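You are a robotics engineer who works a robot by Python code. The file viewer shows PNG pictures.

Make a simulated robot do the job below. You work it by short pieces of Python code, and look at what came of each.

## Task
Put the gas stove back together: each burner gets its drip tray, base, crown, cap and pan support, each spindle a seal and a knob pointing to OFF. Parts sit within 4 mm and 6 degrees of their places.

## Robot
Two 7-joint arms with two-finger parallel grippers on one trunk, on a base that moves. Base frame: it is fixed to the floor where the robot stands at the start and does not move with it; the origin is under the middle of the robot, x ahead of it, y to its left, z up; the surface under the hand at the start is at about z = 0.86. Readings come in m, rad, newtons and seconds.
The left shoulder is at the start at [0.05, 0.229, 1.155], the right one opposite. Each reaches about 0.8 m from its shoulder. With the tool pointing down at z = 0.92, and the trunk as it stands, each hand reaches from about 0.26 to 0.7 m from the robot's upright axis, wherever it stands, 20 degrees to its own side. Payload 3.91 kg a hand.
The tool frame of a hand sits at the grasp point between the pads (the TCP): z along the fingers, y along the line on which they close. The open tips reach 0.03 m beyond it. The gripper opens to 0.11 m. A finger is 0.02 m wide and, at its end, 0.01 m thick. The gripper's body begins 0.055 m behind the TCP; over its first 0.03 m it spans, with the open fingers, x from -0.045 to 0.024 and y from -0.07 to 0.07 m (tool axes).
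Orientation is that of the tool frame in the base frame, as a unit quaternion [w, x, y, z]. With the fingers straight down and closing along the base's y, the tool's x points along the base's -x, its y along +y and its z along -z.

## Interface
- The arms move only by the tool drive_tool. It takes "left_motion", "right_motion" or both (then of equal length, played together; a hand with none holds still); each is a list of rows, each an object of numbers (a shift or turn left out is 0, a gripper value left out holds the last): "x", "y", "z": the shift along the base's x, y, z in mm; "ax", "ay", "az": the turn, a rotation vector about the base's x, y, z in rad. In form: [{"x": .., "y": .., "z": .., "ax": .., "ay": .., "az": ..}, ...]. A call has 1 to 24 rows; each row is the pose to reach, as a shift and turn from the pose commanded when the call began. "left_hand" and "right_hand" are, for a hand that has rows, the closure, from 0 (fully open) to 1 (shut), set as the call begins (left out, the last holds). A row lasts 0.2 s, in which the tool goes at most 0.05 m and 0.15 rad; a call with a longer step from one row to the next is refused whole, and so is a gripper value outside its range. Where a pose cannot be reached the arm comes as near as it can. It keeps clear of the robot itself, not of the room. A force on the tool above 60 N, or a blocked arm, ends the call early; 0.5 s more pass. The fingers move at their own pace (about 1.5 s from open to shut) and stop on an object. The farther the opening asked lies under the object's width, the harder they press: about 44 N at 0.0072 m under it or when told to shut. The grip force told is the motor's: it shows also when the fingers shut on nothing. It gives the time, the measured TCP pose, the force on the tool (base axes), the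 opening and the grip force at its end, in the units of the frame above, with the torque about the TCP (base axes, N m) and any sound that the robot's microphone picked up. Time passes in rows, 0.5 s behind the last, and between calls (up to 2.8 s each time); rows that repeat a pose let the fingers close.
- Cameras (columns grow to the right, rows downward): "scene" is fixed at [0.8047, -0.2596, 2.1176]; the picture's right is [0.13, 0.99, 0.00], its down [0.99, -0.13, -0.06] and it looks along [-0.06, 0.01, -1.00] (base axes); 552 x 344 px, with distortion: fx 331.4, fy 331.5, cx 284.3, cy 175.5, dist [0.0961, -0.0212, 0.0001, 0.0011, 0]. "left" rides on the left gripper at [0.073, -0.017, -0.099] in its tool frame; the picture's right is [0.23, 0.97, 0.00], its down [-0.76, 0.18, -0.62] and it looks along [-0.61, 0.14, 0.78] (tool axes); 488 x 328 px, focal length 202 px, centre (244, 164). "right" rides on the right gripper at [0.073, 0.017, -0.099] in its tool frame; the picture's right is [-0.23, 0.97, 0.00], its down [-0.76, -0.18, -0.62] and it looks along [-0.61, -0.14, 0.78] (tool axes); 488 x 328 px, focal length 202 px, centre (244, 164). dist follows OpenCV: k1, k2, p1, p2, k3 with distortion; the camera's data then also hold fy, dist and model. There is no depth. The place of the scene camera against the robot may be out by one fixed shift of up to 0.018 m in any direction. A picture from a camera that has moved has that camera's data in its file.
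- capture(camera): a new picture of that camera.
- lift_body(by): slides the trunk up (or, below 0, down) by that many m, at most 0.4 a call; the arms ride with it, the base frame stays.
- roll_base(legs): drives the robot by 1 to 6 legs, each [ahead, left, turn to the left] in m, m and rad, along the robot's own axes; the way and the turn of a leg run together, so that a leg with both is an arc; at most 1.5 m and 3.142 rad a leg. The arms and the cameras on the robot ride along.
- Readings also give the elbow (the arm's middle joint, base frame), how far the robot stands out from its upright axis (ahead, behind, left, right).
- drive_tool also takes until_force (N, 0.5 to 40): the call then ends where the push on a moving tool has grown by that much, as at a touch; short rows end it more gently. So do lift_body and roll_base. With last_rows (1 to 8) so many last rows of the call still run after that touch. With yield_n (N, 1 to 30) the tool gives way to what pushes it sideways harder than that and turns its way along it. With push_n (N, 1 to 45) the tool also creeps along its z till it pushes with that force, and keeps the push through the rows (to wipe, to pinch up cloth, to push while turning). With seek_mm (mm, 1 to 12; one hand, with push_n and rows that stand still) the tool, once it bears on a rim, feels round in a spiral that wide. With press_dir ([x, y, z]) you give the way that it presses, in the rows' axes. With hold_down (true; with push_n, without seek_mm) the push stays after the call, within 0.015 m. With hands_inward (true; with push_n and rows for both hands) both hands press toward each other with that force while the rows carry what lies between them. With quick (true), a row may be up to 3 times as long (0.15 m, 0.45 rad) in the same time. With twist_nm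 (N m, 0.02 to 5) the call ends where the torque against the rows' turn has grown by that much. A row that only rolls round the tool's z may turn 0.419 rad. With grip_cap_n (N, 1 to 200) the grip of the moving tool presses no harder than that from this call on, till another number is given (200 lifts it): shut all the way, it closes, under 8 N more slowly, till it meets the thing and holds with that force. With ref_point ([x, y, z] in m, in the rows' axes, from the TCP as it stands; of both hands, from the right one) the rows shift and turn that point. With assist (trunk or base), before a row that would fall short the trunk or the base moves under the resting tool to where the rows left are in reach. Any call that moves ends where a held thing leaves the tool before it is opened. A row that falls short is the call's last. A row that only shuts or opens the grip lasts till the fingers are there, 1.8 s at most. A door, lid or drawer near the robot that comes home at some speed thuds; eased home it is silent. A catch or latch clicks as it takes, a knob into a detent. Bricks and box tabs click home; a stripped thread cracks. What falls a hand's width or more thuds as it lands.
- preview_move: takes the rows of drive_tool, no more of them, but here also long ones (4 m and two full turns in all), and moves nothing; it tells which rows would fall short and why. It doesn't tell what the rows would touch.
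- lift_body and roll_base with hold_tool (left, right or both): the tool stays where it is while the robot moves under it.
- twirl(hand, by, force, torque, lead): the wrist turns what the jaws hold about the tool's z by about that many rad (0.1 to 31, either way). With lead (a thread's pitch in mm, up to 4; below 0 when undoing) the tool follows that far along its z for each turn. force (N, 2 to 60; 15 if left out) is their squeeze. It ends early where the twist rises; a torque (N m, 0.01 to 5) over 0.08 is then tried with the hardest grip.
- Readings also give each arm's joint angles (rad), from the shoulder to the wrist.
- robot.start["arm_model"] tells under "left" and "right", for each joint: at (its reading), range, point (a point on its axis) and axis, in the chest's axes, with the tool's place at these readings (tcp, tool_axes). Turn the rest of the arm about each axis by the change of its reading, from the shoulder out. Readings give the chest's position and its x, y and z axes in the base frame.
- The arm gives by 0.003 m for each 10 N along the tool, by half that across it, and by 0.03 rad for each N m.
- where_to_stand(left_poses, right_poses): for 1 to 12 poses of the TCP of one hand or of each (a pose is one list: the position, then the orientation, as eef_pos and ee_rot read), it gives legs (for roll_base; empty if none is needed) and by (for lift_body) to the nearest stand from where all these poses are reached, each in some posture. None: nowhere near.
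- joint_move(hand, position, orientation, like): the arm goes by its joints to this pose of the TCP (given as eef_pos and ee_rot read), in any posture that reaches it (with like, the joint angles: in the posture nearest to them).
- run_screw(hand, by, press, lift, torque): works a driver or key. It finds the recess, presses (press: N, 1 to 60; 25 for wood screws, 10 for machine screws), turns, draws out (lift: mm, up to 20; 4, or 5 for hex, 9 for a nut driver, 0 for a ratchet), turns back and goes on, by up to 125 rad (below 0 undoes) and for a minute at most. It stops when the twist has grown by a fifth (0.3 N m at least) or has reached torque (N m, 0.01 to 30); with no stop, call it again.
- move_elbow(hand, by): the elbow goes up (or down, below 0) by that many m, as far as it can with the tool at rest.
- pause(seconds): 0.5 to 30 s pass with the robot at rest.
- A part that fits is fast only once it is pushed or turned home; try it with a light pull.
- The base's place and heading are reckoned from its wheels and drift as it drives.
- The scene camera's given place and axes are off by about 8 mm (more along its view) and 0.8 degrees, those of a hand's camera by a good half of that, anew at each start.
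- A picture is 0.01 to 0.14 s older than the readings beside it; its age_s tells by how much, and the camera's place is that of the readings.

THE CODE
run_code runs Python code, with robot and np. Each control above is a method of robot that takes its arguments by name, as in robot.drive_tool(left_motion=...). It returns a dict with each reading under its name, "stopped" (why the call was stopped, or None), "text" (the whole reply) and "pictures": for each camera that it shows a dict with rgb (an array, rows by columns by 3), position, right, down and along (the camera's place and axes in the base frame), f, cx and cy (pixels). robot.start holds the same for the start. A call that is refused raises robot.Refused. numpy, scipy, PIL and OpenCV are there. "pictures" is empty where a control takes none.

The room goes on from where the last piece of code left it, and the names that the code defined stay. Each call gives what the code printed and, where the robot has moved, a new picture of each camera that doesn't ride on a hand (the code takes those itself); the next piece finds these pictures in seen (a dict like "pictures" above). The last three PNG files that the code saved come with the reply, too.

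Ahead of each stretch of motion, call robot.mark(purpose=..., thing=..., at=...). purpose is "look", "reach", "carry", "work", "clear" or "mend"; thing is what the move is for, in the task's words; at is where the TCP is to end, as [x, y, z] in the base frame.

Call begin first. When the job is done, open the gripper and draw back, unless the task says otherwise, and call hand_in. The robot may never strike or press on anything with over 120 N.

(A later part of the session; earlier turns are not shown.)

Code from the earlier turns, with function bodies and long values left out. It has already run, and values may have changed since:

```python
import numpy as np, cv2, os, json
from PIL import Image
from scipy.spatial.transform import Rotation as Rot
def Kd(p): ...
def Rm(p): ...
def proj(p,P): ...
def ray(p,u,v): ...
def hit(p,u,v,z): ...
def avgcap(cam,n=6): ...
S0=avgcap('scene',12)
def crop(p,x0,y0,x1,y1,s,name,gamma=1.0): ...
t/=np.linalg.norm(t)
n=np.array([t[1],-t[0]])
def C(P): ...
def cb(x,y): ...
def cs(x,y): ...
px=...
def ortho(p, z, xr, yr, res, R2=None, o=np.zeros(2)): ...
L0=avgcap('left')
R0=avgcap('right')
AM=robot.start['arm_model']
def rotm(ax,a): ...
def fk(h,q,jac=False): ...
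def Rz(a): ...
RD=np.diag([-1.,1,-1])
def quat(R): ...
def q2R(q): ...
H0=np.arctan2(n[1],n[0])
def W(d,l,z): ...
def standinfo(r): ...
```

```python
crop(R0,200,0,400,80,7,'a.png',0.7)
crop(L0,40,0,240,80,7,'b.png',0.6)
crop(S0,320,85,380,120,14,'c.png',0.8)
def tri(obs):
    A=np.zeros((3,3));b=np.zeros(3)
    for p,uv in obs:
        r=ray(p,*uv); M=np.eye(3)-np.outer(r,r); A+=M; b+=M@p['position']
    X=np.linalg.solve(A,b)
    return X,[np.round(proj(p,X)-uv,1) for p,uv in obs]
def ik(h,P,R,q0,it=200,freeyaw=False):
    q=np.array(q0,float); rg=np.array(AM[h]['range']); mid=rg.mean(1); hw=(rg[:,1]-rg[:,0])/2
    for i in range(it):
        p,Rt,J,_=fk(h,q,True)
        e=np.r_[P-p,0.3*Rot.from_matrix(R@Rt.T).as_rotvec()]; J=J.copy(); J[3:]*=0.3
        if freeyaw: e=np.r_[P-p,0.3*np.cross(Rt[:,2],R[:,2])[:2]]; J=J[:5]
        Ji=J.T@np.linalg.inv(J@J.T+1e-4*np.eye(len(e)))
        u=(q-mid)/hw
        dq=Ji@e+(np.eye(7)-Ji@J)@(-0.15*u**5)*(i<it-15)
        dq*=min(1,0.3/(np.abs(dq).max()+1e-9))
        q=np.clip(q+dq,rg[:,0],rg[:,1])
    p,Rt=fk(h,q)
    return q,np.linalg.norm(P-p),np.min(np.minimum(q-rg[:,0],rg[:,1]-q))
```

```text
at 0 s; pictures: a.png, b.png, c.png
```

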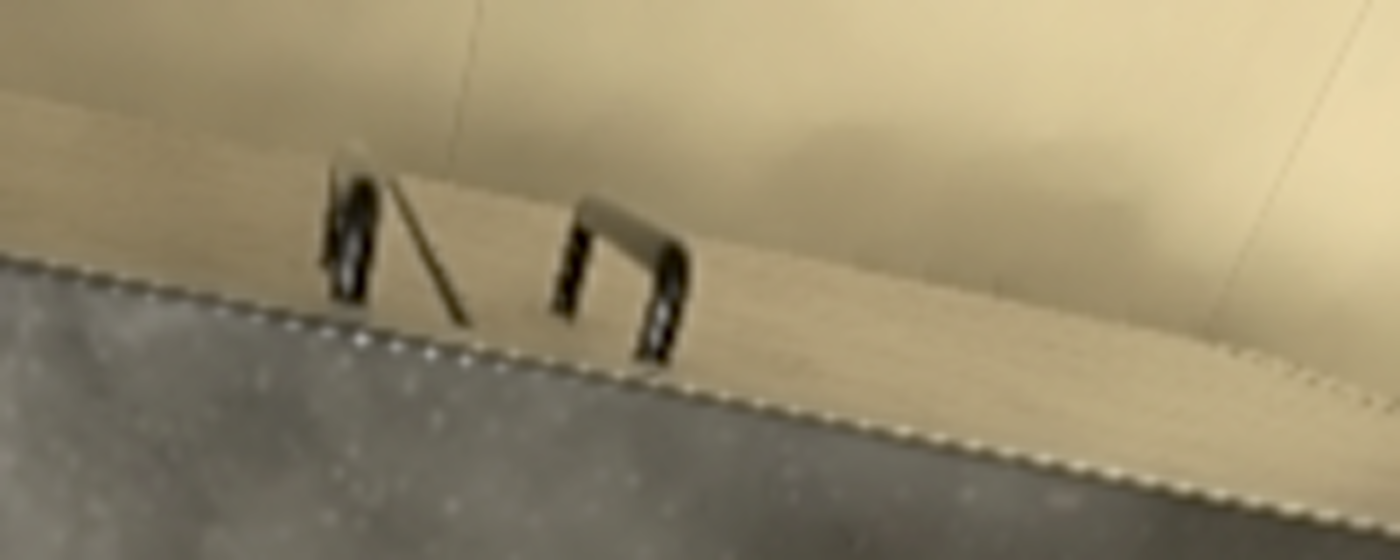

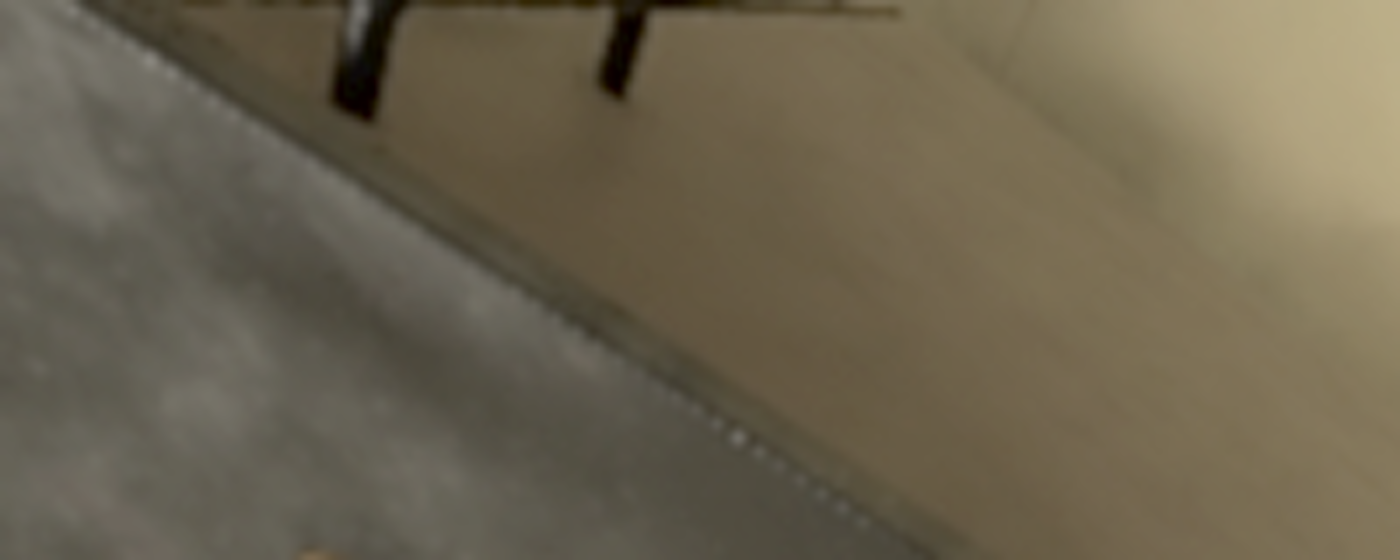

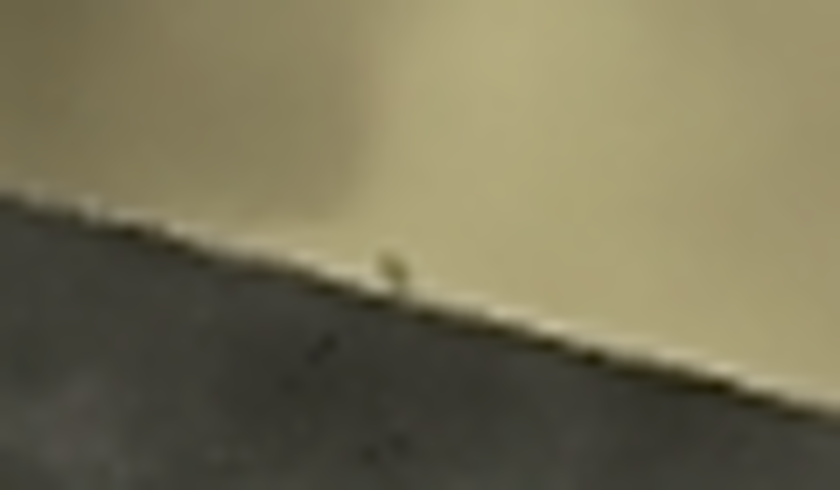

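```python
X,e=tri([(R0,(200+652/7,362/7)),(L0,(40+352/7,113/7))]); print('handle root top',C(X).round(3),e)
X2,e=tri([(R0,(200+562/7,316/7)),(L0,(40+610/7,93/7))]); print('handle root bottom',C(X2).round(3),e)
print('handle tip',C(hit(R0,200+680/7,236/7,X[2])).round(3))
for uv in [(200,258/7),(400,535/7),(0,0+4),(487,92)]:
    print('edge R',C(hit(R0,*uv,0.86)).round(3))
# board corner, counter heights
print(tri([(R0,(935/3,90+71/3)),(L0,(60+118/5,60+98/5)),(S0,cb(243,92))]))
print(tri([(L0,(60+1222/5,60+657/5)),(S0,cb(1436,330))]))
print(tri([(R0,(18/3,90+234/3)),(S0,cs(296,102))]))
print(tri([(R0,(168/3,90+305/3)),(S0,cs(456,222))]))
T=dict(bM=(.904,-.471,.99),bS=(.906,-.291,.99),bL=(.908,-.109,.99),s1=(.761,-.474,.98),s2=(.763,-.291,.98),s3=(.764,-.109,.98))
for k,v in px.items(): T[k]=tuple(C(hit(S0,*cb(*v),0.89))[:2])+(0.91,)
def toRobot(Pc,d,l,phi,zc=1.156):
    v=np.array([Pc[0]-d,Pc[1]-l,Pc[2]-zc]); return Rz(-phi)@v
for d,phi in [(0.17,85)]:
  for l in [-0.2,-0.05,0.05]:
    print('--- stand',d,l,phi)
    for k,Pc in T.items():
        P=toRobot(Pc,d,l,np.radians(phi))
        best=None
        for q0 in [AM['right']['at'],[1.57,1.5,-1.5,1,-1.2,1.5,0],[1.57,1.5,0,1,0,1.5,0],[0,1.6,0.8,1,-1,1.5,-1]]:
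            q,er,mg=ik('right',P,RD,q0,80,True)
            if best is None or (er<1e-3,mg)>(best[1]<1e-3,best[2]): best=(q,er,mg)
        print(k,np.linalg.norm(P+[0,0,.19]-[.05,-.229,0]).round(3),'err',round(best[1],3),'mg',round(best[2],2),best[0].round(1))
```

```text
handle root top [ 0.456 -0.035  0.795] [array([0.4, 5.9]), array([-0.4, -6.8])]
handle root bottom [ 0.463 -0.037  0.635] [array([0.2, 2.6]), array([ 0. , -2.9])]
handle tip [ 0.416 -0.041  0.795]
edge R [ 0.442 -0.212  0.86 ]
edge R [0.444 0.149 0.86 ]
edge R [ 0.448 -0.509  0.86 ]
edge R [0.443 0.331 0.86 ]
(array([ 0.50805835, -0.1902914 ,  0.86940231]), [array([1.9, 3.6]), array([ 5.3, -0.4]), array([-2.5, -1.2])])
(array([0.70133992, 0.34082387, 0.86563773]), [array([3.9, 1.5]), array([-3.3,  1. ])])
(array([ 0.44955021, -0.80231983,  0.93234559]), [array([7.2, 1.1]), array([-2.2, -2.2])])
(array([ 0.5165153, -0.7335341,  0.94931  ]), [array([5.6, 0.4]), array([-2.2, -1.8])])
--- stand 0.17 -0.2 85
bM 0.585 err 0.0 mg 0.35 [1.7 1.7 1.3 0.7 1.7 1.7 1.3]
bS 0.518 err 0.0 mg 0.62 [2.1 1.1 1.4 1.2 1.2 1.4 1.4]
bL 0.51 err 0.0 mg 0.65 [2.  0.7 1.6 1.3 1.2 1.4 1.4]
s1 0.47 err 0.0 mg 0.44 [1.9 1.4 1.3 1.5 1.5 1.6 1.4]
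s2 0.38 err 0.0 mg 0.58 [2.1 0.8 1.4 1.9 1.3 1.3 1.4]
s3 0.367 err 0.0 mg 0.53 [1.9 0.4 1.6 2.  1.3 1.3 1.3]
baseM 0.324 err 0.0 mg 0.36 [-0.3  1.5  0.1  2.2 -1.7  1.4 -1.5]
capL 0.381 err 0.0 mg 0.55 [ 1.3  1.3 -1.5  1.9 -1.7  1.5 -0.3]
knob1 0.465 err 0.0 mg 0.56 [ 1.5  1.  -1.6  1.5 -1.6  1.4 -0.2]
knob2 0.528 err 0.0 mg 0.56 [ 1.5  0.8 -1.6  1.2 -1.6  1.4 -0.1]
capM 0.61 err 0.0 mg 0.21 [ 1.5  0.3 -1.5  0.2 -1.6  1.5 -1.2]
crownS 0.682 err 0.061 mg 0.01 [ 1.5  0.2 -1.3  0.1 -1.8  1.4 -3. ]
seal3 0.745 err 0.388 mg 0.0 [-1.2  2.6 -0.   0.2 -0.   1.3  3. ]
capS 0.396 err 0.0 mg 0.65 [ 1.1  1.7 -1.3  1.9 -1.6  1.3 -0.3]
trayL 0.475 err 0.0 mg 0.56 [ 1.3  1.4 -1.5  1.5 -1.6  1.4 -0.2]
seal1 0.544 err 0.0 mg 0.56 [ 1.5  0.9 -1.6  1.1 -1.6  1.4 -0. ]
baseS 0.598 err 0.0 mg 0.52 [ 1.5  0.6 -1.6  0.6 -1.6  1.5  0.1]
trayS 0.738 err 0.12 mg 0.3 [1.4 0.1 1.4 0.3 1.8 1.5 2.6]
baseL 0.58 err 0.0 mg 0.55 [ 1.5  0.9 -1.6  0.8 -1.6  1.5  0.1]
seal2 0.643 err 0.033 mg 0.3 [ 1.5  0.6 -1.6  0.3 -1.5  1.4  2.1]
trayM 0.571 err 0.0 mg 0.57 [1.5 0.5 1.7 0.9 1.5 1.4 1.4]
crownL 0.638 err 0.026 mg 0.0 [ 1.5  0.7 -1.6  0.  -1.4  1.5  1.9]
knob3 0.673 err 0.246 mg 0.0 [-1.2  2.6 -0.3  0.1  0.1  1.3  3. ]
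crownM 0.729 err 0.231 mg 0.0 [-1.1  2.5  0.3  0.2 -0.6  1.3  3. ]
sup 0.813 err 0.181 mg 0.3 [1.4 0.3 1.4 0.3 1.9 1.4 1.7]
--- stand 0.17 -0.05 85
bM 0.675 err 0.06 mg 0.19 [ 1.5  2.4 -1.7  0.3 -1.4  1.5  1.7]
bS 0.572 err 0.0 mg 0.36 [1.9 1.6 1.2 0.8 1.6 1.6 1.3]
bL 0.514 err 0.0 mg 0.64 [2.1 1.  1.4 1.3 1.2 1.4 1.4]
s1 0.579 err 0.0 mg 0.43 [ 1.5  2.   1.7  0.8  1.5  1.6 -1.6]
s2 0.451 err 0.0 mg 0.5 [2.  1.3 1.2 1.6 1.5 1.5 1.4]
s3 0.373 err 0.0 mg 0.55 [2.  0.7 1.4 2.  1.3 1.3 1.4]
baseM 0.223 err 0.004 mg 0.0 [-0.9  0.8  1.   2.5 -1.9  1.8 -1.5]
capL 0.261 err 0.0 mg 0.12 [-0.8  1.1  0.7  2.4 -1.9  1.7 -1.5]
knob1 0.332 err 0.0 mg 0.39 [-0.5  2.   0.1  2.1 -1.5  1.  -1.5]
knob2 0.39 err 0.0 mg 0.55 [ 1.4  1.3 -1.5  1.9 -1.7  1.5 -0.2]
capM 0.468 err 0.0 mg 0.56 [ 1.5  1.  -1.6  1.5 -1.6  1.4 -0.2]
crownS 0.538 err 0.0 mg 0.56 [ 1.5  0.8 -1.6  1.1 -1.6  1.4 -0. ]
seal3 0.599 err 0.0 mg 0.5 [ 1.5  0.4 -1.5  0.5 -1.6  1.5 -1.2]
capS 0.32 err 0.0 mg 0.34 [1.7 0.1 1.9 2.2 1.6 1.2 1.3]
trayL 0.376 err 0.0 mg 0.56 [ 1.   1.9 -1.3  1.9 -1.5  1.2 -0.3]
seal1 0.415 err 0.0 mg 0.56 [ 1.3  1.4 -1.4  1.8 -1.6  1.4 -0.2]
baseS 0.466 err 0.0 mg 0.55 [ 1.4  1.2 -1.5  1.5 -1.6  1.5 -0.2]
trayS 0.601 err 0.0 mg 0.45 [ 1.5  0.6 -1.6  0.5 -1.6  1.5  0.1]
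baseL 0.463 err 0.0 mg 0.57 [ 1.3  1.4 -1.4  1.6 -1.6  1.4 -0.2]
seal2 0.518 err 0.0 mg 0.55 [ 1.4  1.2 -1.5  1.3 -1.6  1.5 -0.1]
trayM 0.504 err 0.0 mg 0.75 [ 1.   1.8 -1.3  1.3 -1.4  1.3 -0.2]
crownL 0.543 err 0.0 mg 0.6 [1.6 0.4 1.8 1.1 1.5 1.4 1.4]
knob3 0.56 err 0.0 mg 0.57 [1.5 0.2 1.7 1.  1.5 1.4 1.4]
crownM 0.625 err 0.013 mg 0.02 [ 1.4  0.8 -1.6  0.1 -1.5  1.5  0.8]
sup 0.694 err 0.198 mg 0.0 [-1.2  2.5  0.   0.3 -0.3  1.3  3. ]
--- stand 0.17 0.05 85
bM 0.745 err 0.124 mg 0.09 [ 1.5  2.5 -1.7  0.3 -1.3  1.5  2.3]
bS 0.626 err 0.013 mg 0.04 [ 1.5  2.2 -1.7  0.1 -1.4  1.6  0.4]
bL 0.54 err 0.0 mg 0.53 [2.1 1.3 1.2 1.1 1.3 1.5 1.5]
s1 0.66 err 0.048 mg 0.25 [1.6 2.3 1.5 0.3 1.7 1.6 2.1]
s2 0.517 err 0.0 mg 0.4 [ 1.5  1.7  1.6  1.3  1.6  1.6 -1.5]
s3 0.408 err 0.0 mg 0.65 [2.1 1.  1.3 1.8 1.4 1.4 1.4]
baseM 0.194 err 0.03 mg 0.0 [-1.1  0.3  1.2  2.5 -2.   1.9 -1.2]
capL 0.204 err 0.021 mg 0.0 [-1.   0.7  1.   2.5 -1.9  1.9 -1.4]
knob1 0.253 err 0.0 mg 0.09 [-0.8  1.1  0.7  2.4 -1.9  1.7 -1.5]
knob2 0.303 err 0.0 mg 0.28 [-0.3  1.5  0.1  2.2 -1.7  1.4 -1.5]
capM 0.376 err 0.0 mg 0.55 [ 1.4  1.3 -1.5  1.9 -1.7  1.5 -0.3]
crownS 0.444 err 0.0 mg 0.55 [ 1.5  1.1 -1.6  1.6 -1.6  1.5 -0.2]
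seal3 0.503 err 0.0 mg 0.56 [ 1.5  0.9 -1.6  1.3 -1.6  1.4 -0.1]
capS 0.302 err 0.0 mg 0.27 [1.8 0.4 1.8 2.2 1.6 1.2 1.3]
trayL 0.332 err 0.0 mg 0.39 [1.7 0.2 1.8 2.1 1.6 1.2 1.3]
seal1 0.34 err 0.0 mg 0.42 [ 1.   1.7 -1.3  2.1 -1.6  1.3 -0.3]
baseS 0.385 err 0.0 mg 0.6 [-0.4  1.9  0.   1.9 -1.4  1.1 -1.5]
trayS 0.515 err 0.0 mg 0.56 [ 1.4  1.1 -1.6  1.3 -1.6  1.5 -0.1]
baseL 0.398 err 0.0 mg 0.66 [ 1.   1.8 -1.3  1.9 -1.5  1.3 -0.3]
seal2 0.443 err 0.0 mg 0.65 [-0.5  1.9  0.   1.7 -1.3  1.1 -1.5]
trayM 0.481 err 0.0 mg 0.74 [1.7 0.7 1.8 1.5 1.4 1.3 1.4]
crownL 0.496 err 0.0 mg 0.71 [ 1.   1.7 -1.3  1.4 -1.4  1.3 -0.2]
knob3 0.496 err 0.0 mg 0.67 [-0.5  1.9 -0.   1.4 -1.2  1.1 -1.2]
crownM 0.567 err 0.0 mg 0.57 [1.5 0.5 1.7 0.9 1.5 1.4 1.4]
sup 0.622 err 0.011 mg 0.03 [1.4 0.7 1.5 0.1 1.8 1.5 2.2]
at 0 s; pictures: none, as the robot has not moved
```

```python
ST=dict(robot.start)
LOG=[]
def upd(r):
    global ST
    ST.update({k:v for k,v in r.items() if k!='pictures'}); return r
def pose(): return np.array(ST['right_eef_pos']),q2R(ST['right_ee_rot'])
def yawC(R): # yaw of tool in the counter frame; 0 = camera looks at the wall
    v=-R[:,0]; return np.degrees((np.arctan2(v[1],v[0])-H0+np.pi)%(2*np.pi)-np.pi)
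def RC(deg): return Rz(H0+np.radians(deg))@RD
def show(r=None):
    P,R=pose()
    print('t',ST['t'],'stop',ST.get('stopped'),'C',C(P).round(4),'yaw',round(yawC(R),1),'tilt',np.degrees(C(R[:,2])[:2]).round(2),'F',ST['right_force'],'T',ST['right_torque'],'w',ST['right_gripper_width'],ST['right_gripper_force'],'q',ST['right_joint angles'])
def drive_to(d,l,phi):
    x,y,h=ST['robot x, y, heading']
    tgt=W(d,l,0)[:2]; th=H0+np.radians(phi)-h
    loc=(Rz(-h)@np.r_[tgt-[x,y],0])[:2]
    if abs(th)>1e-4:
        V=np.array([[np.sin(th),-(1-np.cos(th))],[1-np.cos(th),np.sin(th)]])/th
        loc=np.linalg.solve(V,loc)
    r=upd(robot.roll_base(legs=[[float(loc[0]),float(loc[1]),float(th)]]))
    x,y,h=ST['robot x, y, heading']
    print('base',C(np.array([x,y,0]))[:2].round(4),round(np.degrees(h-H0),2),r['stopped'])
    return r
PICS=[]
def cap(tag='',n=4):
    rs=[robot.capture(camera='right') for _ in range(n)]
    q=dict(rs[-1]['pictures']['right'])
    q['rgb']=np.mean([a['pictures']['right']['rgb'].astype(float) for a in rs],0).round().astype(np.uint8)
    if 'right_eef_pos' in rs[-1]: upd(rs[-1])
    q['P'],q['R']=pose(); q['tag']=tag; q['w']=ST['right_gripper_width']; q['base']=list(ST['robot x, y, heading'])
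    q['nom']=(np.array(q['position']),Rm(q))
    PICS.append(q); return q
robot.mark(purpose='reach',thing='large drip tray',at=[float(v) for v in W(0.712,0.12,0.91)])
r=drive_to(0.16,-0.03,85)
print(r['text'])
p=cap('arrive'); show()
print(robot.capture(camera='right').keys())
crop(p,0,0,488,328,3,'a.png')
```

```text
base [ 0.1585 -0.028 ] 84.52 None
t: 3.2
left_eef_pos: [0.2474, 0.3114, 1.1644]
left_ee_rot: [0.0, -0.517, 0.856, 0.0]
left_force: [0.3, 0.4, 0.1]
left_torque: [-0.02, -0.01, -0.02]
left_gripper_width: 0.1099
left_gripper_force: 0.1
left_joint angles: [1.913, 0.478, -1.356, 1.695, -1.206, 1.887, -1.833]
left_elbow: [-0.0324, 0.3551, 1.253]
right_eef_pos: [0.575, 0.0974, 1.1468]
right_ee_rot: [-0.001, -0.516, 0.857, 0.001]
right_force: [0.3, 0.6, 0.7]
right_torque: [0.0, -0.05, 0.03]
right_gripper_width: 0.1101
right_gripper_force: 0.0
right_joint angles: [-0.326, 2.194, 0.63, 1.939, -0.946, 1.553, -2.48]
right_elbow: [0.6097, -0.1983, 1.3305]
trunk travel left (down, up): [-0.375, 0.128]
robot x, y, heading: [0.1355, -0.0868, 1.08]
stands out: [0.453, 0.295, 0.418, 0.549]
chest position: [0.1325, -0.0892, 1.156]
chest axes: [[0.4675, 0.884, 0.0003], [-0.884, 0.4675, 0.0], [-0.0002, -0.0002, 1.0]]
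t 3.2 stop None C [0.4932 0.3112 1.1468] yaw 84.7 tilt [-0.16 -0.02] F [0.3, 0.6, 0.7] T [0.0, -0.05, 0.03] w 0.1101 0.0 q [-0.326, 2.194, 0.63, 1.939, -0.946, 1.553, -2.48]
dict_keys(['stopped', 'text', 'taken', 'pictures'])
at 3 s; pictures: scene, a.png
```

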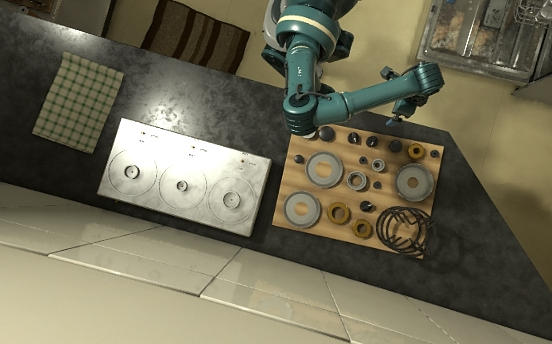

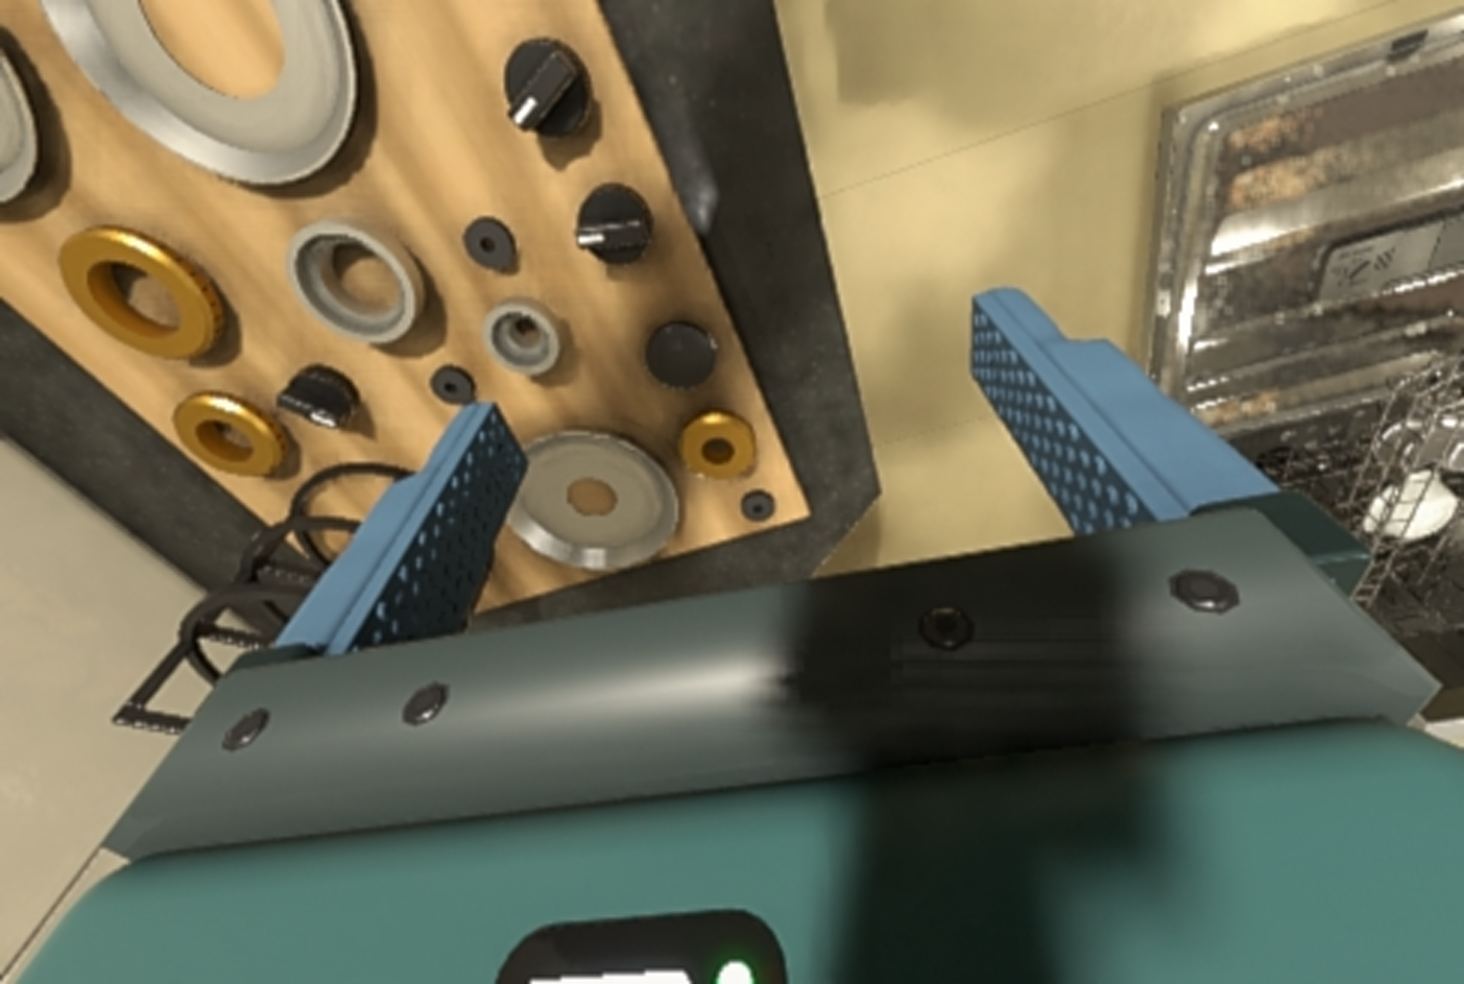

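```python
p=PICS[0]
crop(p,0,50,200,170,8,'a.png',0.85)
crop(p,140,0,290,200,6,'b.png',0.7)
L1=avgcap('left'); crop(L1,0,0,488,328,3,'c.png')
```

```text
at 3 s; pictures: a.png, b.png, c.png
```

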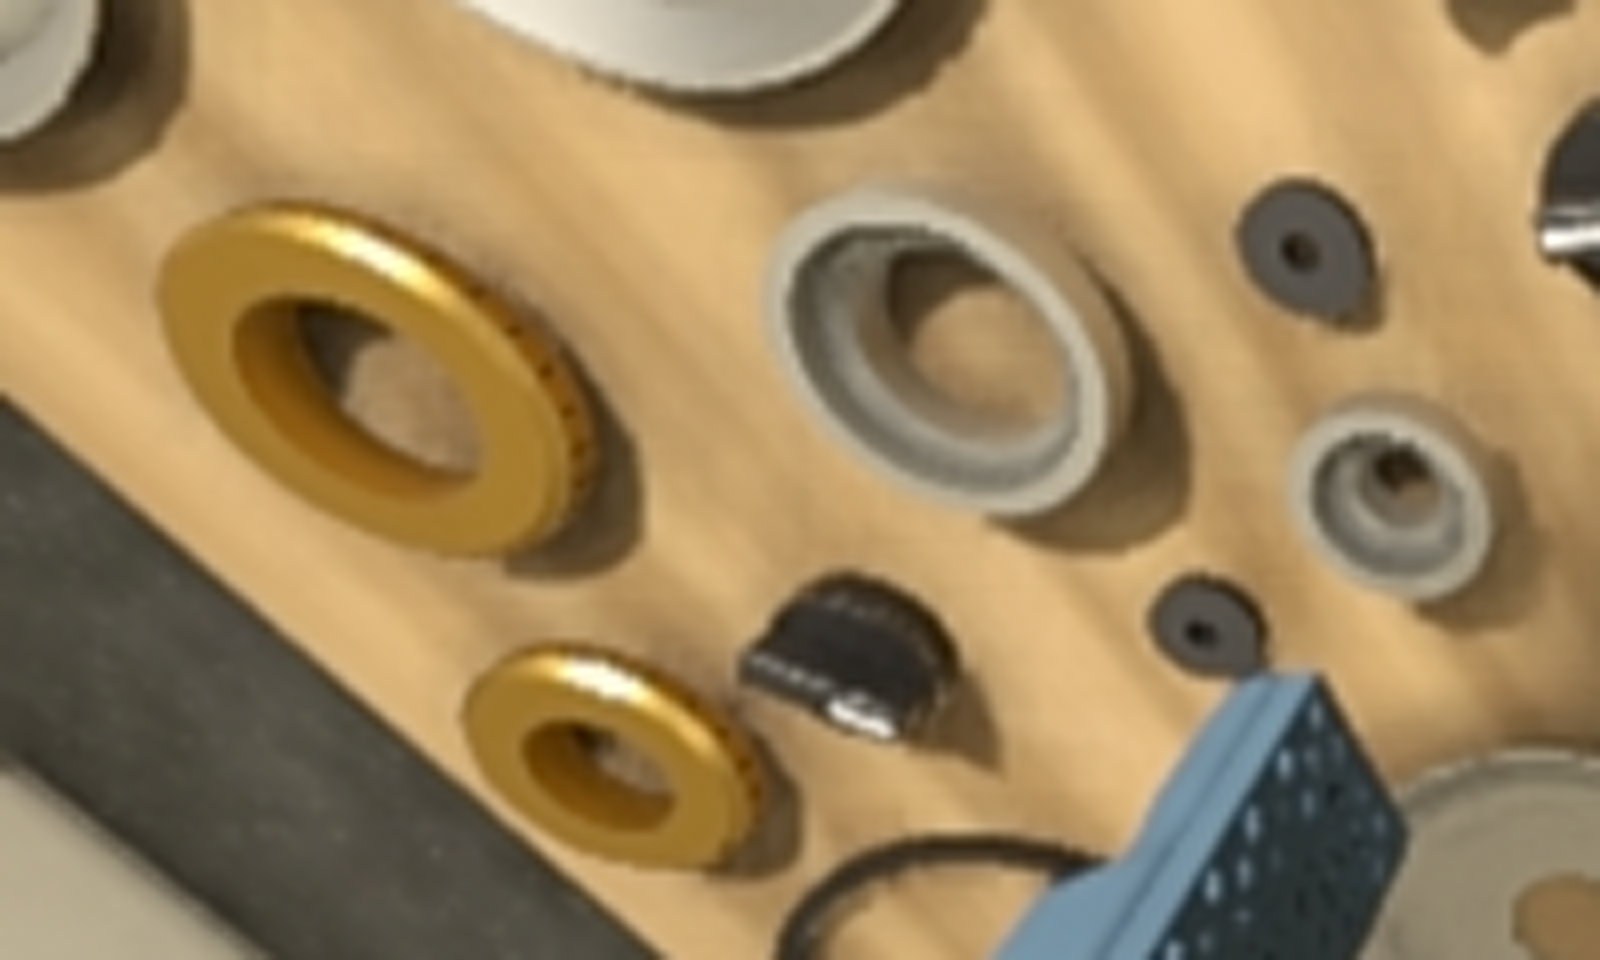

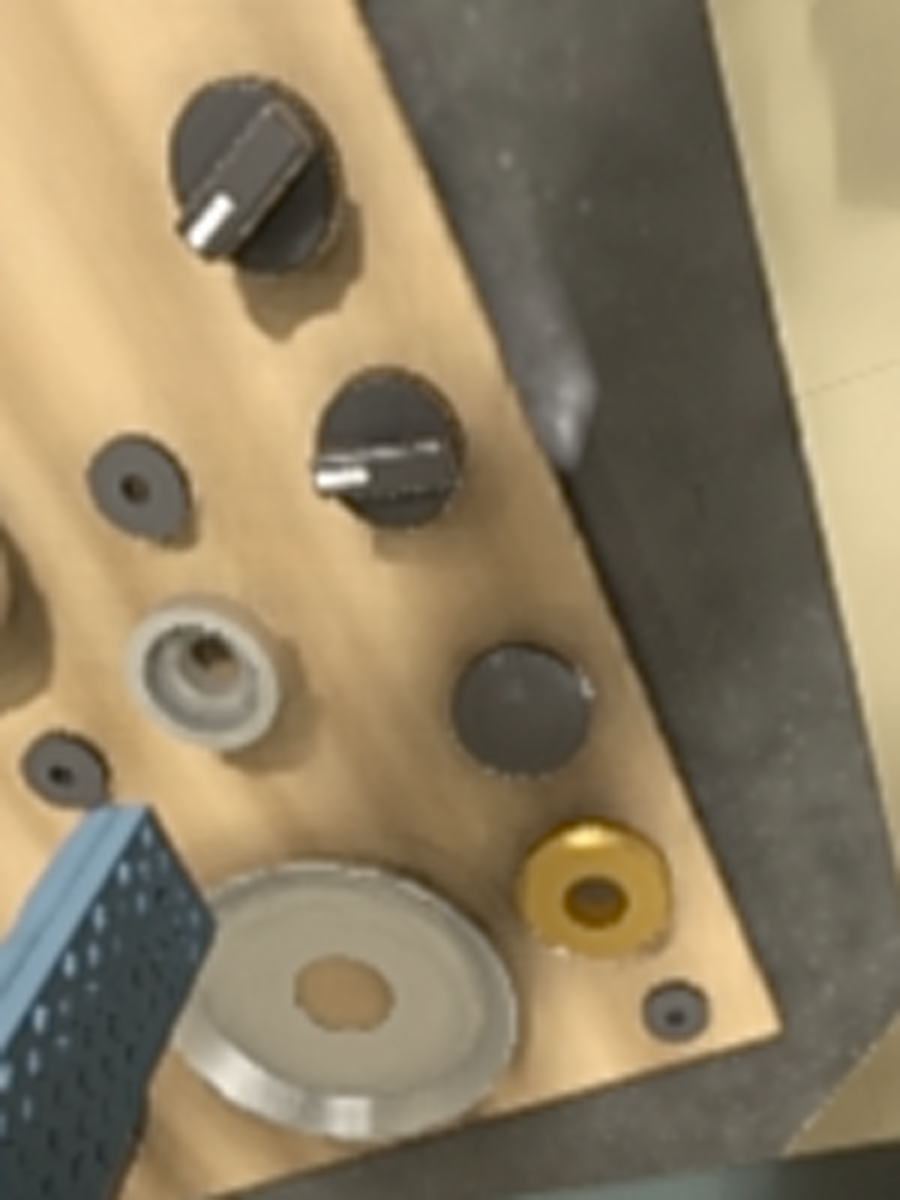

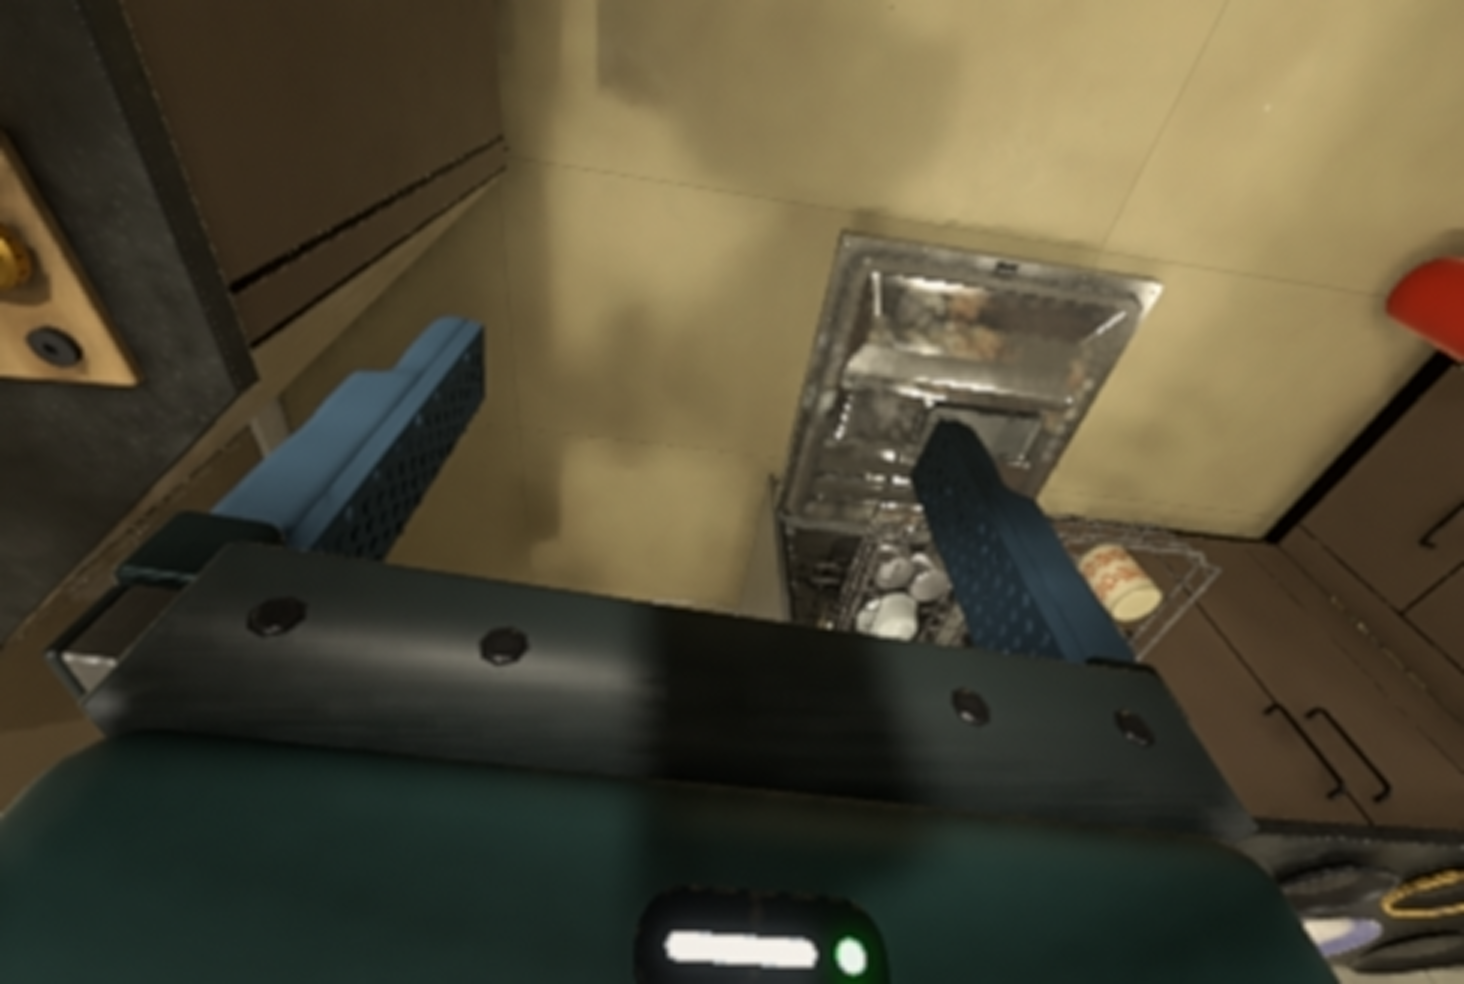

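```python
from scipy.ndimage import gaussian_filter1d
def Wv(Pc): return W(Pc[0],Pc[1],Pc[2])
def mkrows(wps,v=0.042,w=0.135,blend=0.6,ramp=2.0,nmin=1):
    """wps: list of (P_counter, yaw_deg or R).  Yaw is unwrapped as given (turn taken from CUR yaw nearest)."""
    P0,R0=pose()
    Ps=[P0]; Vs=[np.zeros(3)]; Rprev=R0
    for Pc,o in wps:
        R=RC(o) if np.isscalar(o) else o
        rv=Rot.from_matrix(R@R0.T).as_rotvec()
        a=np.linalg.norm(rv)
        if a>1e-6:
            alt=rv*(1-2*np.pi/a)
            if np.linalg.norm(alt-Vs[-1])<np.linalg.norm(rv-Vs[-1]): rv=alt
        Ps.append(Wv(Pc)); Vs.append(rv)
    X=np.c_[np.array(Ps),np.array(Vs)]
    def met(D): return np.maximum(np.linalg.norm(D[:,:3],axis=1)/v,np.linalg.norm(D[:,3:],axis=1)/w)
    s=np.r_[0,np.cumsum(met(np.diff(X,axis=0))+1e-6)]
    ds=0.02; m=max(int(s[-1]/ds)+2,5); ss=np.linspace(0,s[-1],m)
    D=np.stack([np.interp(ss,s,X[:,i]) for i in range(6)],1)
    if len(wps)>1 and blend>0:
        k=m-1; E=np.r_[2*D[0]-D[k:0:-1],D,2*D[-1]-D[-2::-1]]
        D=gaussian_filter1d(E,blend/(ss[1]-ss[0]),axis=0,mode='nearest')[k:k+m]
    s2=np.r_[0,np.cumsum(met(np.diff(D,axis=0))+1e-9)]
    L=s2[-1]
    N=max(nmin,int(np.ceil(L+min(ramp,1.5*L))))
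    ra=min(ramp,N/2)
    tt=np.linspace(0,N,N*50+1); vel=np.minimum(1,np.minimum(tt,N-tt)/max(ra,1e-6)); u=np.r_[0,np.cumsum((vel[1:]+vel[:-1])/2)]; u=u/u[-1]*L
    us=u[50::50]
    Y=np.stack([np.interp(us,s2,D[:,i]) for i in range(6)],1); Y[-1]=X[-1]
    return [dict(x=float((y[0]-P0[0])*1e3),y=float((y[1]-P0[1])*1e3),z=float((y[2]-P0[2])*1e3),ax=float(y[3]),ay=float(y[4]),az=float(y[5])) for y in Y]
def prev(wps,**k):
    rows=mkrows(wps,**k); r=robot.preview_move(right_motion=rows[:24] if len(rows)<=24 else [rows[i] for i in np.linspace(0,len(rows)-1,24).round().astype(int)]); print(len(rows),'rows:',r['text']); return r
def go(wps,width=None,kw={},quiet=False,**k):
    rows=mkrows(wps,**k); assert len(rows)<=24,len(rows)
    a=dict(right_motion=rows); a.update(kw)
    if width is not None: a['right_hand']=float(np.clip(1-width/0.11,0,1))
    r=upd(robot.drive_tool(**a))
    extra=[l for l in r['text'].split('\n') if not l.split(':')[0] in ST]
    if not quiet: show(); 
    if extra: print(extra)
    return r
prev([((0.57,0.27,1.11),0),((0.645,0.2,1.07),-90)])
prev([((0.57,0.27,1.11),0),((0.645,0.2,1.07),-90),((0.645,0.185,0.91),-90),((0.645,0.185,1.03),-90),((0.84,-0.109,1.03),-90),((0.84,-0.109,0.96),-90)])
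```

```text
25 rows: every row is in reach
40 rows: every row is in reach
at 3 s; pictures: scene
```

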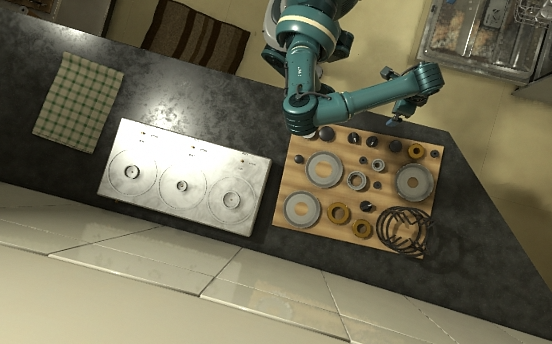

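```python
robot.mark(purpose='reach',thing='large drip tray',at=[float(v) for v in W(0.645,0.185,0.905)])
go([((0.60,0.27,1.09),0)])
p1=cap('in1'); crop(p1,0,0,488,240,3,'a.png')
go([((0.645,0.19,1.03),-90)])
p2=cap('in2'); crop(p2,0,0,488,240,3,'b.png')
```

```text
t 6.1 stop None C [0.6006 0.2718 1.0886] yaw -0.3 tilt [0.11 0.02] F [-0.5, 0.4, 0.1] T [-0.04, -0.01, -0.05] w 0.1101 0.1 q [0.084, 1.957, 0.072, 1.984, -1.155, 1.56, -1.248]
t 9.2 stop None C [0.6442 0.1902 1.03  ] yaw -89.6 tilt [-0.06  0.32] F [0.1, 0.3, -0.3] T [-0.02, 0.04, -0.01] w 0.1101 0.0 q [0.499, 2.217, -0.684, 2.154, -1.126, 1.208, 0.033]
at 9 s; pictures: scene, a.png, b.png
```

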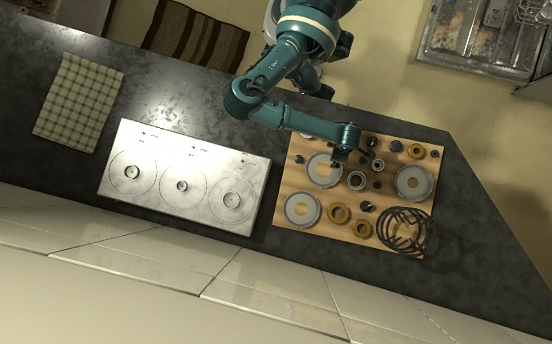

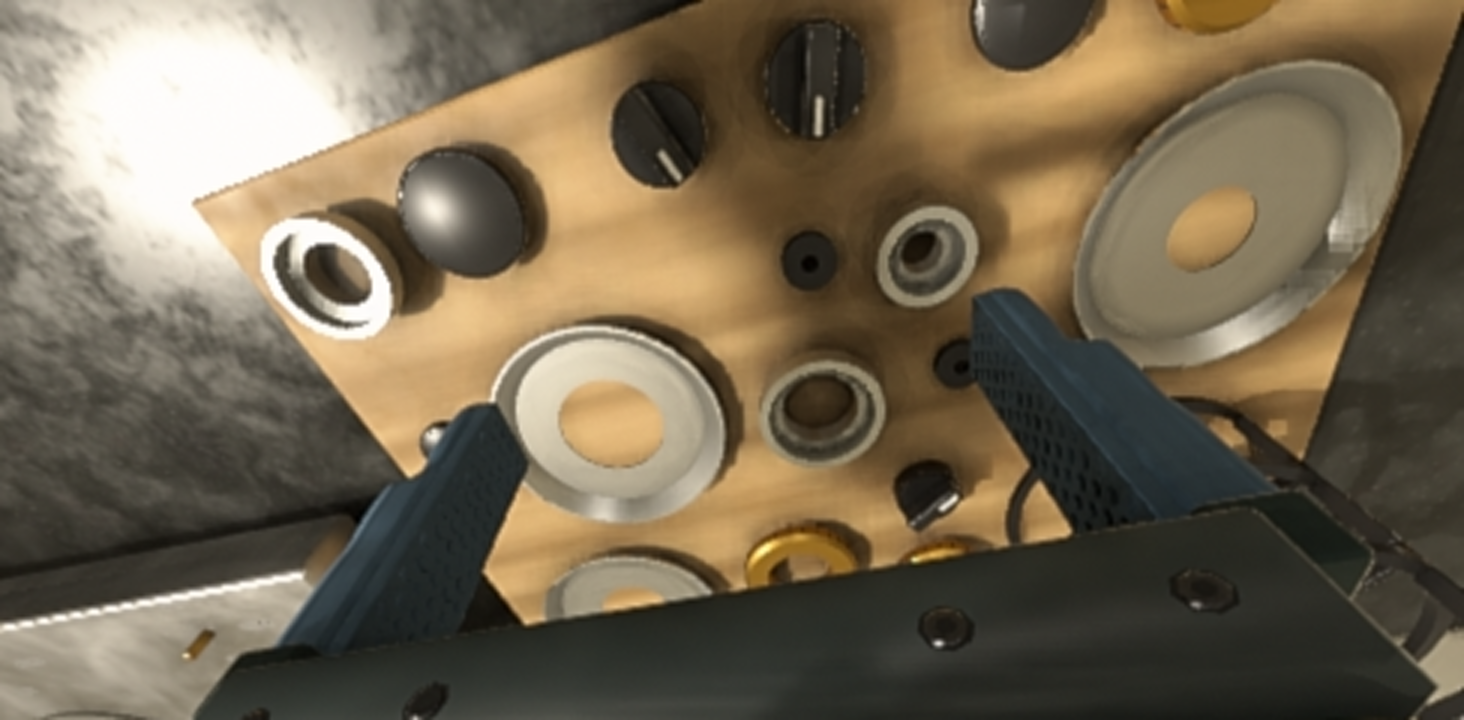

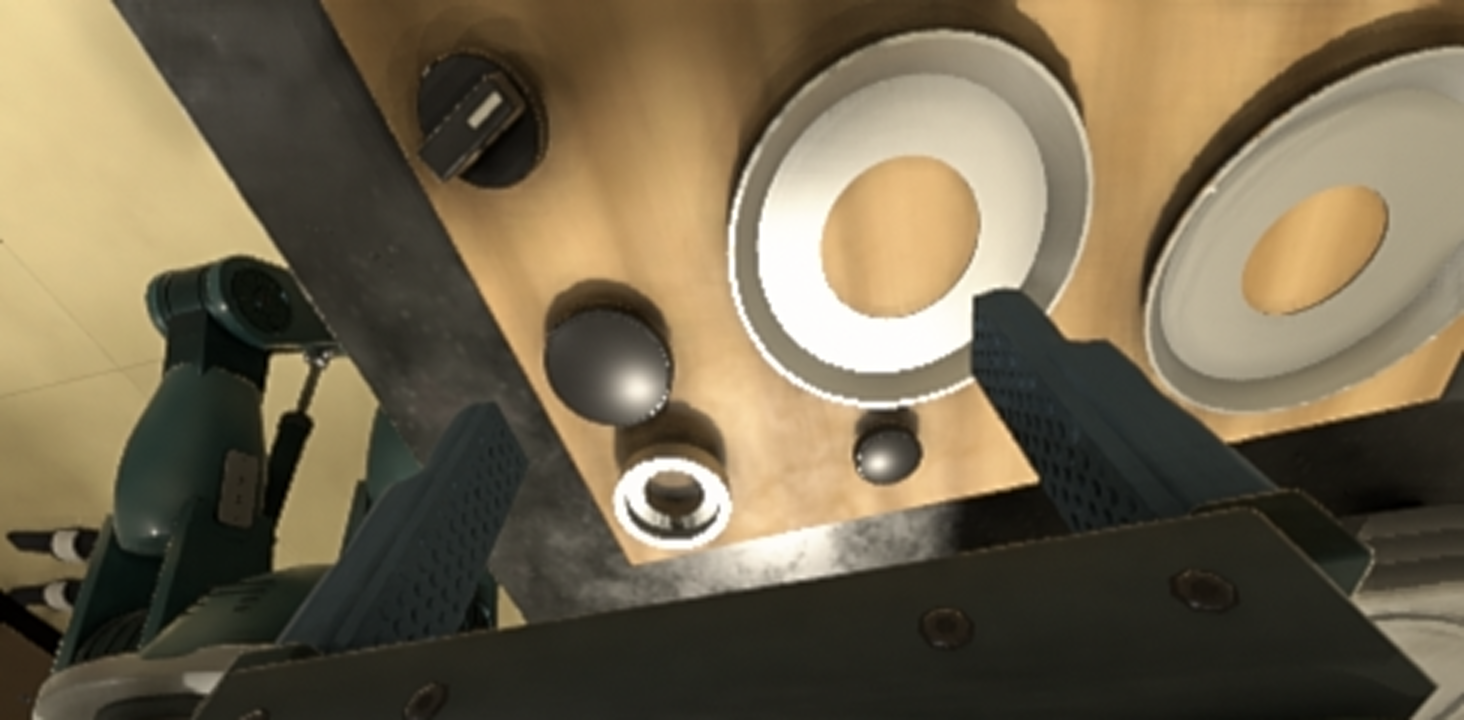

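```python
for q in PICS:
    print(q['tag'],(q['R'].T@(q['position']-q['P'])).round(4),(Rm(q)@q['R']).round(4).tolist(),q['age_s'])
r=robot.capture(camera='right'); print(r['text']); print(r['taken'])
for i in range(3): print(robot.capture(camera='right')['pictures']['right']['position'])
print(ST['text'])
```

```text
arrive [ 0.0726  0.0172 -0.0989] [[-0.2286, 0.9736, 0.0032], [-0.7614, -0.1767, -0.6238], [-0.6067, -0.1449, 0.7816]] 0.042
in1 [ 0.0735  0.0181 -0.0989] [[-0.2262, 0.9741, 0.0029], [-0.7619, -0.175, -0.6236], [-0.6069, -0.1433, 0.7818]] 0.046
in2 [ 0.073  0.018 -0.099] [[-0.2274, 0.9739, 0.0012], [-0.7609, -0.1767, -0.6244], [-0.6079, -0.143, 0.7812]] 0.02
taken

[ 0.712  -0.0122  1.1294]
[ 0.712  -0.0122  1.1294]
[ 0.712  -0.0122  1.1294]
t: 9.2
left_eef_pos: [0.2477, 0.3116, 1.1642]
left_ee_rot: [0.0, -0.517, 0.856, 0.0]
left_force: [0.5, 0.6, 0.4]
left_torque: [-0.01, 0.01, 0.03]
left_gripper_width: 0.1099
left_gripper_force: 0.0
left_joint angles: [1.913, 0.478, -1.358, 1.695, -1.206, 1.887, -1.833]
left_elbow: [-0.0309, 0.3565, 1.2538]
right_eef_pos: [0.6678, -0.0724, 1.03]
right_ee_rot: [-0.002, 0.83, 0.557, 0.002]
right_force: [0.1, 0.3, -0.3]
right_torque: [-0.02, 0.04, -0.01]
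right_gripper_width: 0.1101
right_gripper_force: 0.0
right_joint angles: [0.499, 2.217, -0.684, 2.154, -1.126, 1.208, 0.033]
right_elbow: [0.5504, -0.3341, 1.3156]
right joints allow a turn about the tool's z of: [3.142, -3.142]
trunk travel left (down, up): [-0.375, 0.128]
robot x, y, heading: [0.1356, -0.0868, 1.08]
stands out: [0.453, 0.295, 0.418, 0.551]
chest position: [0.1328, -0.089, 1.156]
chest axes: [[0.4673, 0.8841, 0.0], [-0.8841, 0.4673, 0.0001], [0.0001, 0.0, 1.0]]
at 9 s; pictures: none, as the robot has not moved
```

```python
from scipy.optimize import least_squares
from scipy.ndimage import map_coordinates, gaussian_filter
MC=np.array([0.073,0.0175,-0.099])
MR=np.mean([Rm(q)@q['R'] for q in PICS],0); u_,s_,v_=np.linalg.svd(MR); MR=u_@v_
NT=np.array([[n[0],n[1],0],[t[0],t[1],0],[0,0,1.]])  # base -> counter
DEL=np.zeros(6)
def cam(q,d=None,e=None):
    """camera in the counter frame, with mount correction d (tool frame shift, camera frame turn)"""
    d=DEL if d is None else d
    pos0,R0=q['nom']
    R1=MR@q['R'].T; pos1=q['P']+q['R']@MC
    pos=(pos0+pos1)/2; R=Rot.from_matrix([R0,R1]).mean().as_matrix()
    Rt=R.T@MR
    pos=pos+Rt@d[:3]; R=Rot.from_rotvec(d[3:]).as_matrix()@R
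    if e is None: e=q.get('e')
    if e is not None:
        pos=pos+e[:3]; R=R@Rot.from_rotvec(e[3:]).as_matrix().T
    R=R@NT.T
    return dict(position=NT@pos,right=R[0],down=R[1],along=R[2],f=q['f'],cx=q['cx']+CO[0],cy=q['cy']+CO[1],rgb=q['rgb'])
CO=np.array([-0.5,-0.5])
def u3(x,y,s=3): return np.array([(x+.5)/s-.5,(y+.5)/s-.5])
obs={'seal1':{0:(488,243),1:(809,262)},'seal2':{0:(451,385),1:(961,366)},'cFR':{1:(194,202),2:(634,566)},'hS':{0:(591,496),1:(1212,229)},
'hL':{1:(611,423),2:(901,236)},'k1':{0:(524,113),1:(670,167),2:(486,110)},'k2':{0:(597,240),1:(819,116)},'bS':{0:(521,337),1:(927,256)},'bL':{0:(353,282),1:(823,413)},'bM':{1:(327,277),2:(672,502)}}
def f(d):
    out=[]
    for k,o in obs.items():
        ob=[(cam(PICS[i],d),u3(*uv)) for i,uv in o.items()]
        X,_=tri(ob)
        for c,uv in ob: out+=list(proj(c,X)-uv)
    return np.r_[out,d[:3]/0.004*0.7,d[3:]/0.008*0.7]
print(np.abs(f(np.zeros(6))).mean())
s=least_squares(f,np.zeros(6),x_scale=[.001]*3+[.002]*3); DEL=s.x; print(DEL.round(4),np.abs(s.fun).mean())
for k,o in obs.items():
    X,e=tri([(cam(PICS[i]),u3(*uv)) for i,uv in o.items()]); print(k,X.round(4),e)
```

```text
1.4710822874674356
[-0.0046 -0.0003  0.0001  0.0046  0.0003 -0.0011] 0.32633013145555795
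seal1 [0.6407 0.3033 0.876 ] [array([0.2, 0.1]), array([-0.1,  0.2])]
seal2 [0.7278 0.3825 0.8601] [array([0.2, 0. ]), array([-0.1,  0.2])]
cFR [0.5445 0.0164 0.8714] [array([-1. ,  0.5]), array([-0.2, -0.8])]
hS [0.6671 0.4918 0.8835] [array([0.1, 0.3]), array([-0.7,  0.1])]
hL [0.7122 0.1701 0.868 ] [array([ 0.6, -0.2]), array([-0.,  1.])]
k1 [0.5784 0.2514 0.9026] [array([-0.1, -0.2]), array([-0.,  0.]), array([-0.2, -0.3])]
k2 [0.5752 0.3172 0.893 ] [array([-0.8, -0.5]), array([ 0.8, -1.1])]
bS [0.6483 0.3588 0.8853] [array([0.5, 0.2]), array([-0.5,  0.5])]
bL [0.7333 0.2975 0.8732] [array([0.6, 0. ]), array([-0.2,  0.5])]
bM [0.5872 0.0731 0.8918] [array([ 0.2, -0.1]), array([0.1, 0.2])]
at 9 s; pictures: none, as the robot has not moved
```

```python
def camtool(d=None):
    d=DEL if d is None else d
    R=Rot.from_rotvec(d[3:]).as_matrix()@MR
    return dict(position=MC+d[:3],right=R[0],down=R[1],along=R[2],f=201.7,cx=244+CO[0],cy=164+CO[1])
tips=np.array([[0.01,-0.055,0.03],[-0.01,-0.055,0.03],[0.01,0.055,0.03],[-0.01,0.055,0.03]])
print((proj(camtool(np.zeros(6)),tips)+.5)*3); print((proj(camtool(),tips)+.5)*3)
def overlay(q,box,s,name,pts=(),lines=(),gamma=0.8):
    x0,y0,x1,y1=[int(v) for v in box]; x0=max(x0,0);y0=max(y0,0)
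    im=q['rgb'][y0:y1,x0:x1]; im=(255*(im/255.)**gamma).astype(np.uint8)
    im=cv2.resize(im,None,fx=s,fy=s,interpolation=cv2.INTER_CUBIC)
    T_=lambda uv:((np.asarray(uv)-[x0,y0]+.5)*s-.5)
    cols=[(255,0,0),(0,255,0),(0,255,255),(255,0,255),(255,255,0),(0,100,255)]
    for i,L in enumerate(lines):
        for u in T_(L):
            if np.abs(u).max()<5000: cv2.circle(im,tuple(int(round(a)) for a in u),1,cols[i%6],-1)
    for u in pts:
        cv2.drawMarker(im,tuple(int(round(a)) for a in T_(u)),(255,0,0),cv2.MARKER_CROSS,9,1)
    if name: Image.fromarray(im).save(name)
    return im
overlay(PICS[0],(140,115,200,175),14,'a.png',proj(camtool(),tips))
overlay(PICS[0],(305,80,365,140),14,'b.png',proj(camtool(),tips))
```

```text
[[505.47378852 412.07253818]
 [539.51623121 475.08711977]
 [963.58230414 314.89175179]
 [963.16665733 392.83125695]]
[[497.90258165 393.25562647]
 [533.33539173 458.68875542]
 [965.74369388 291.15414128]
 [965.11228954 372.6243971 ]]
at 9 s; pictures: a.png, b.png
```

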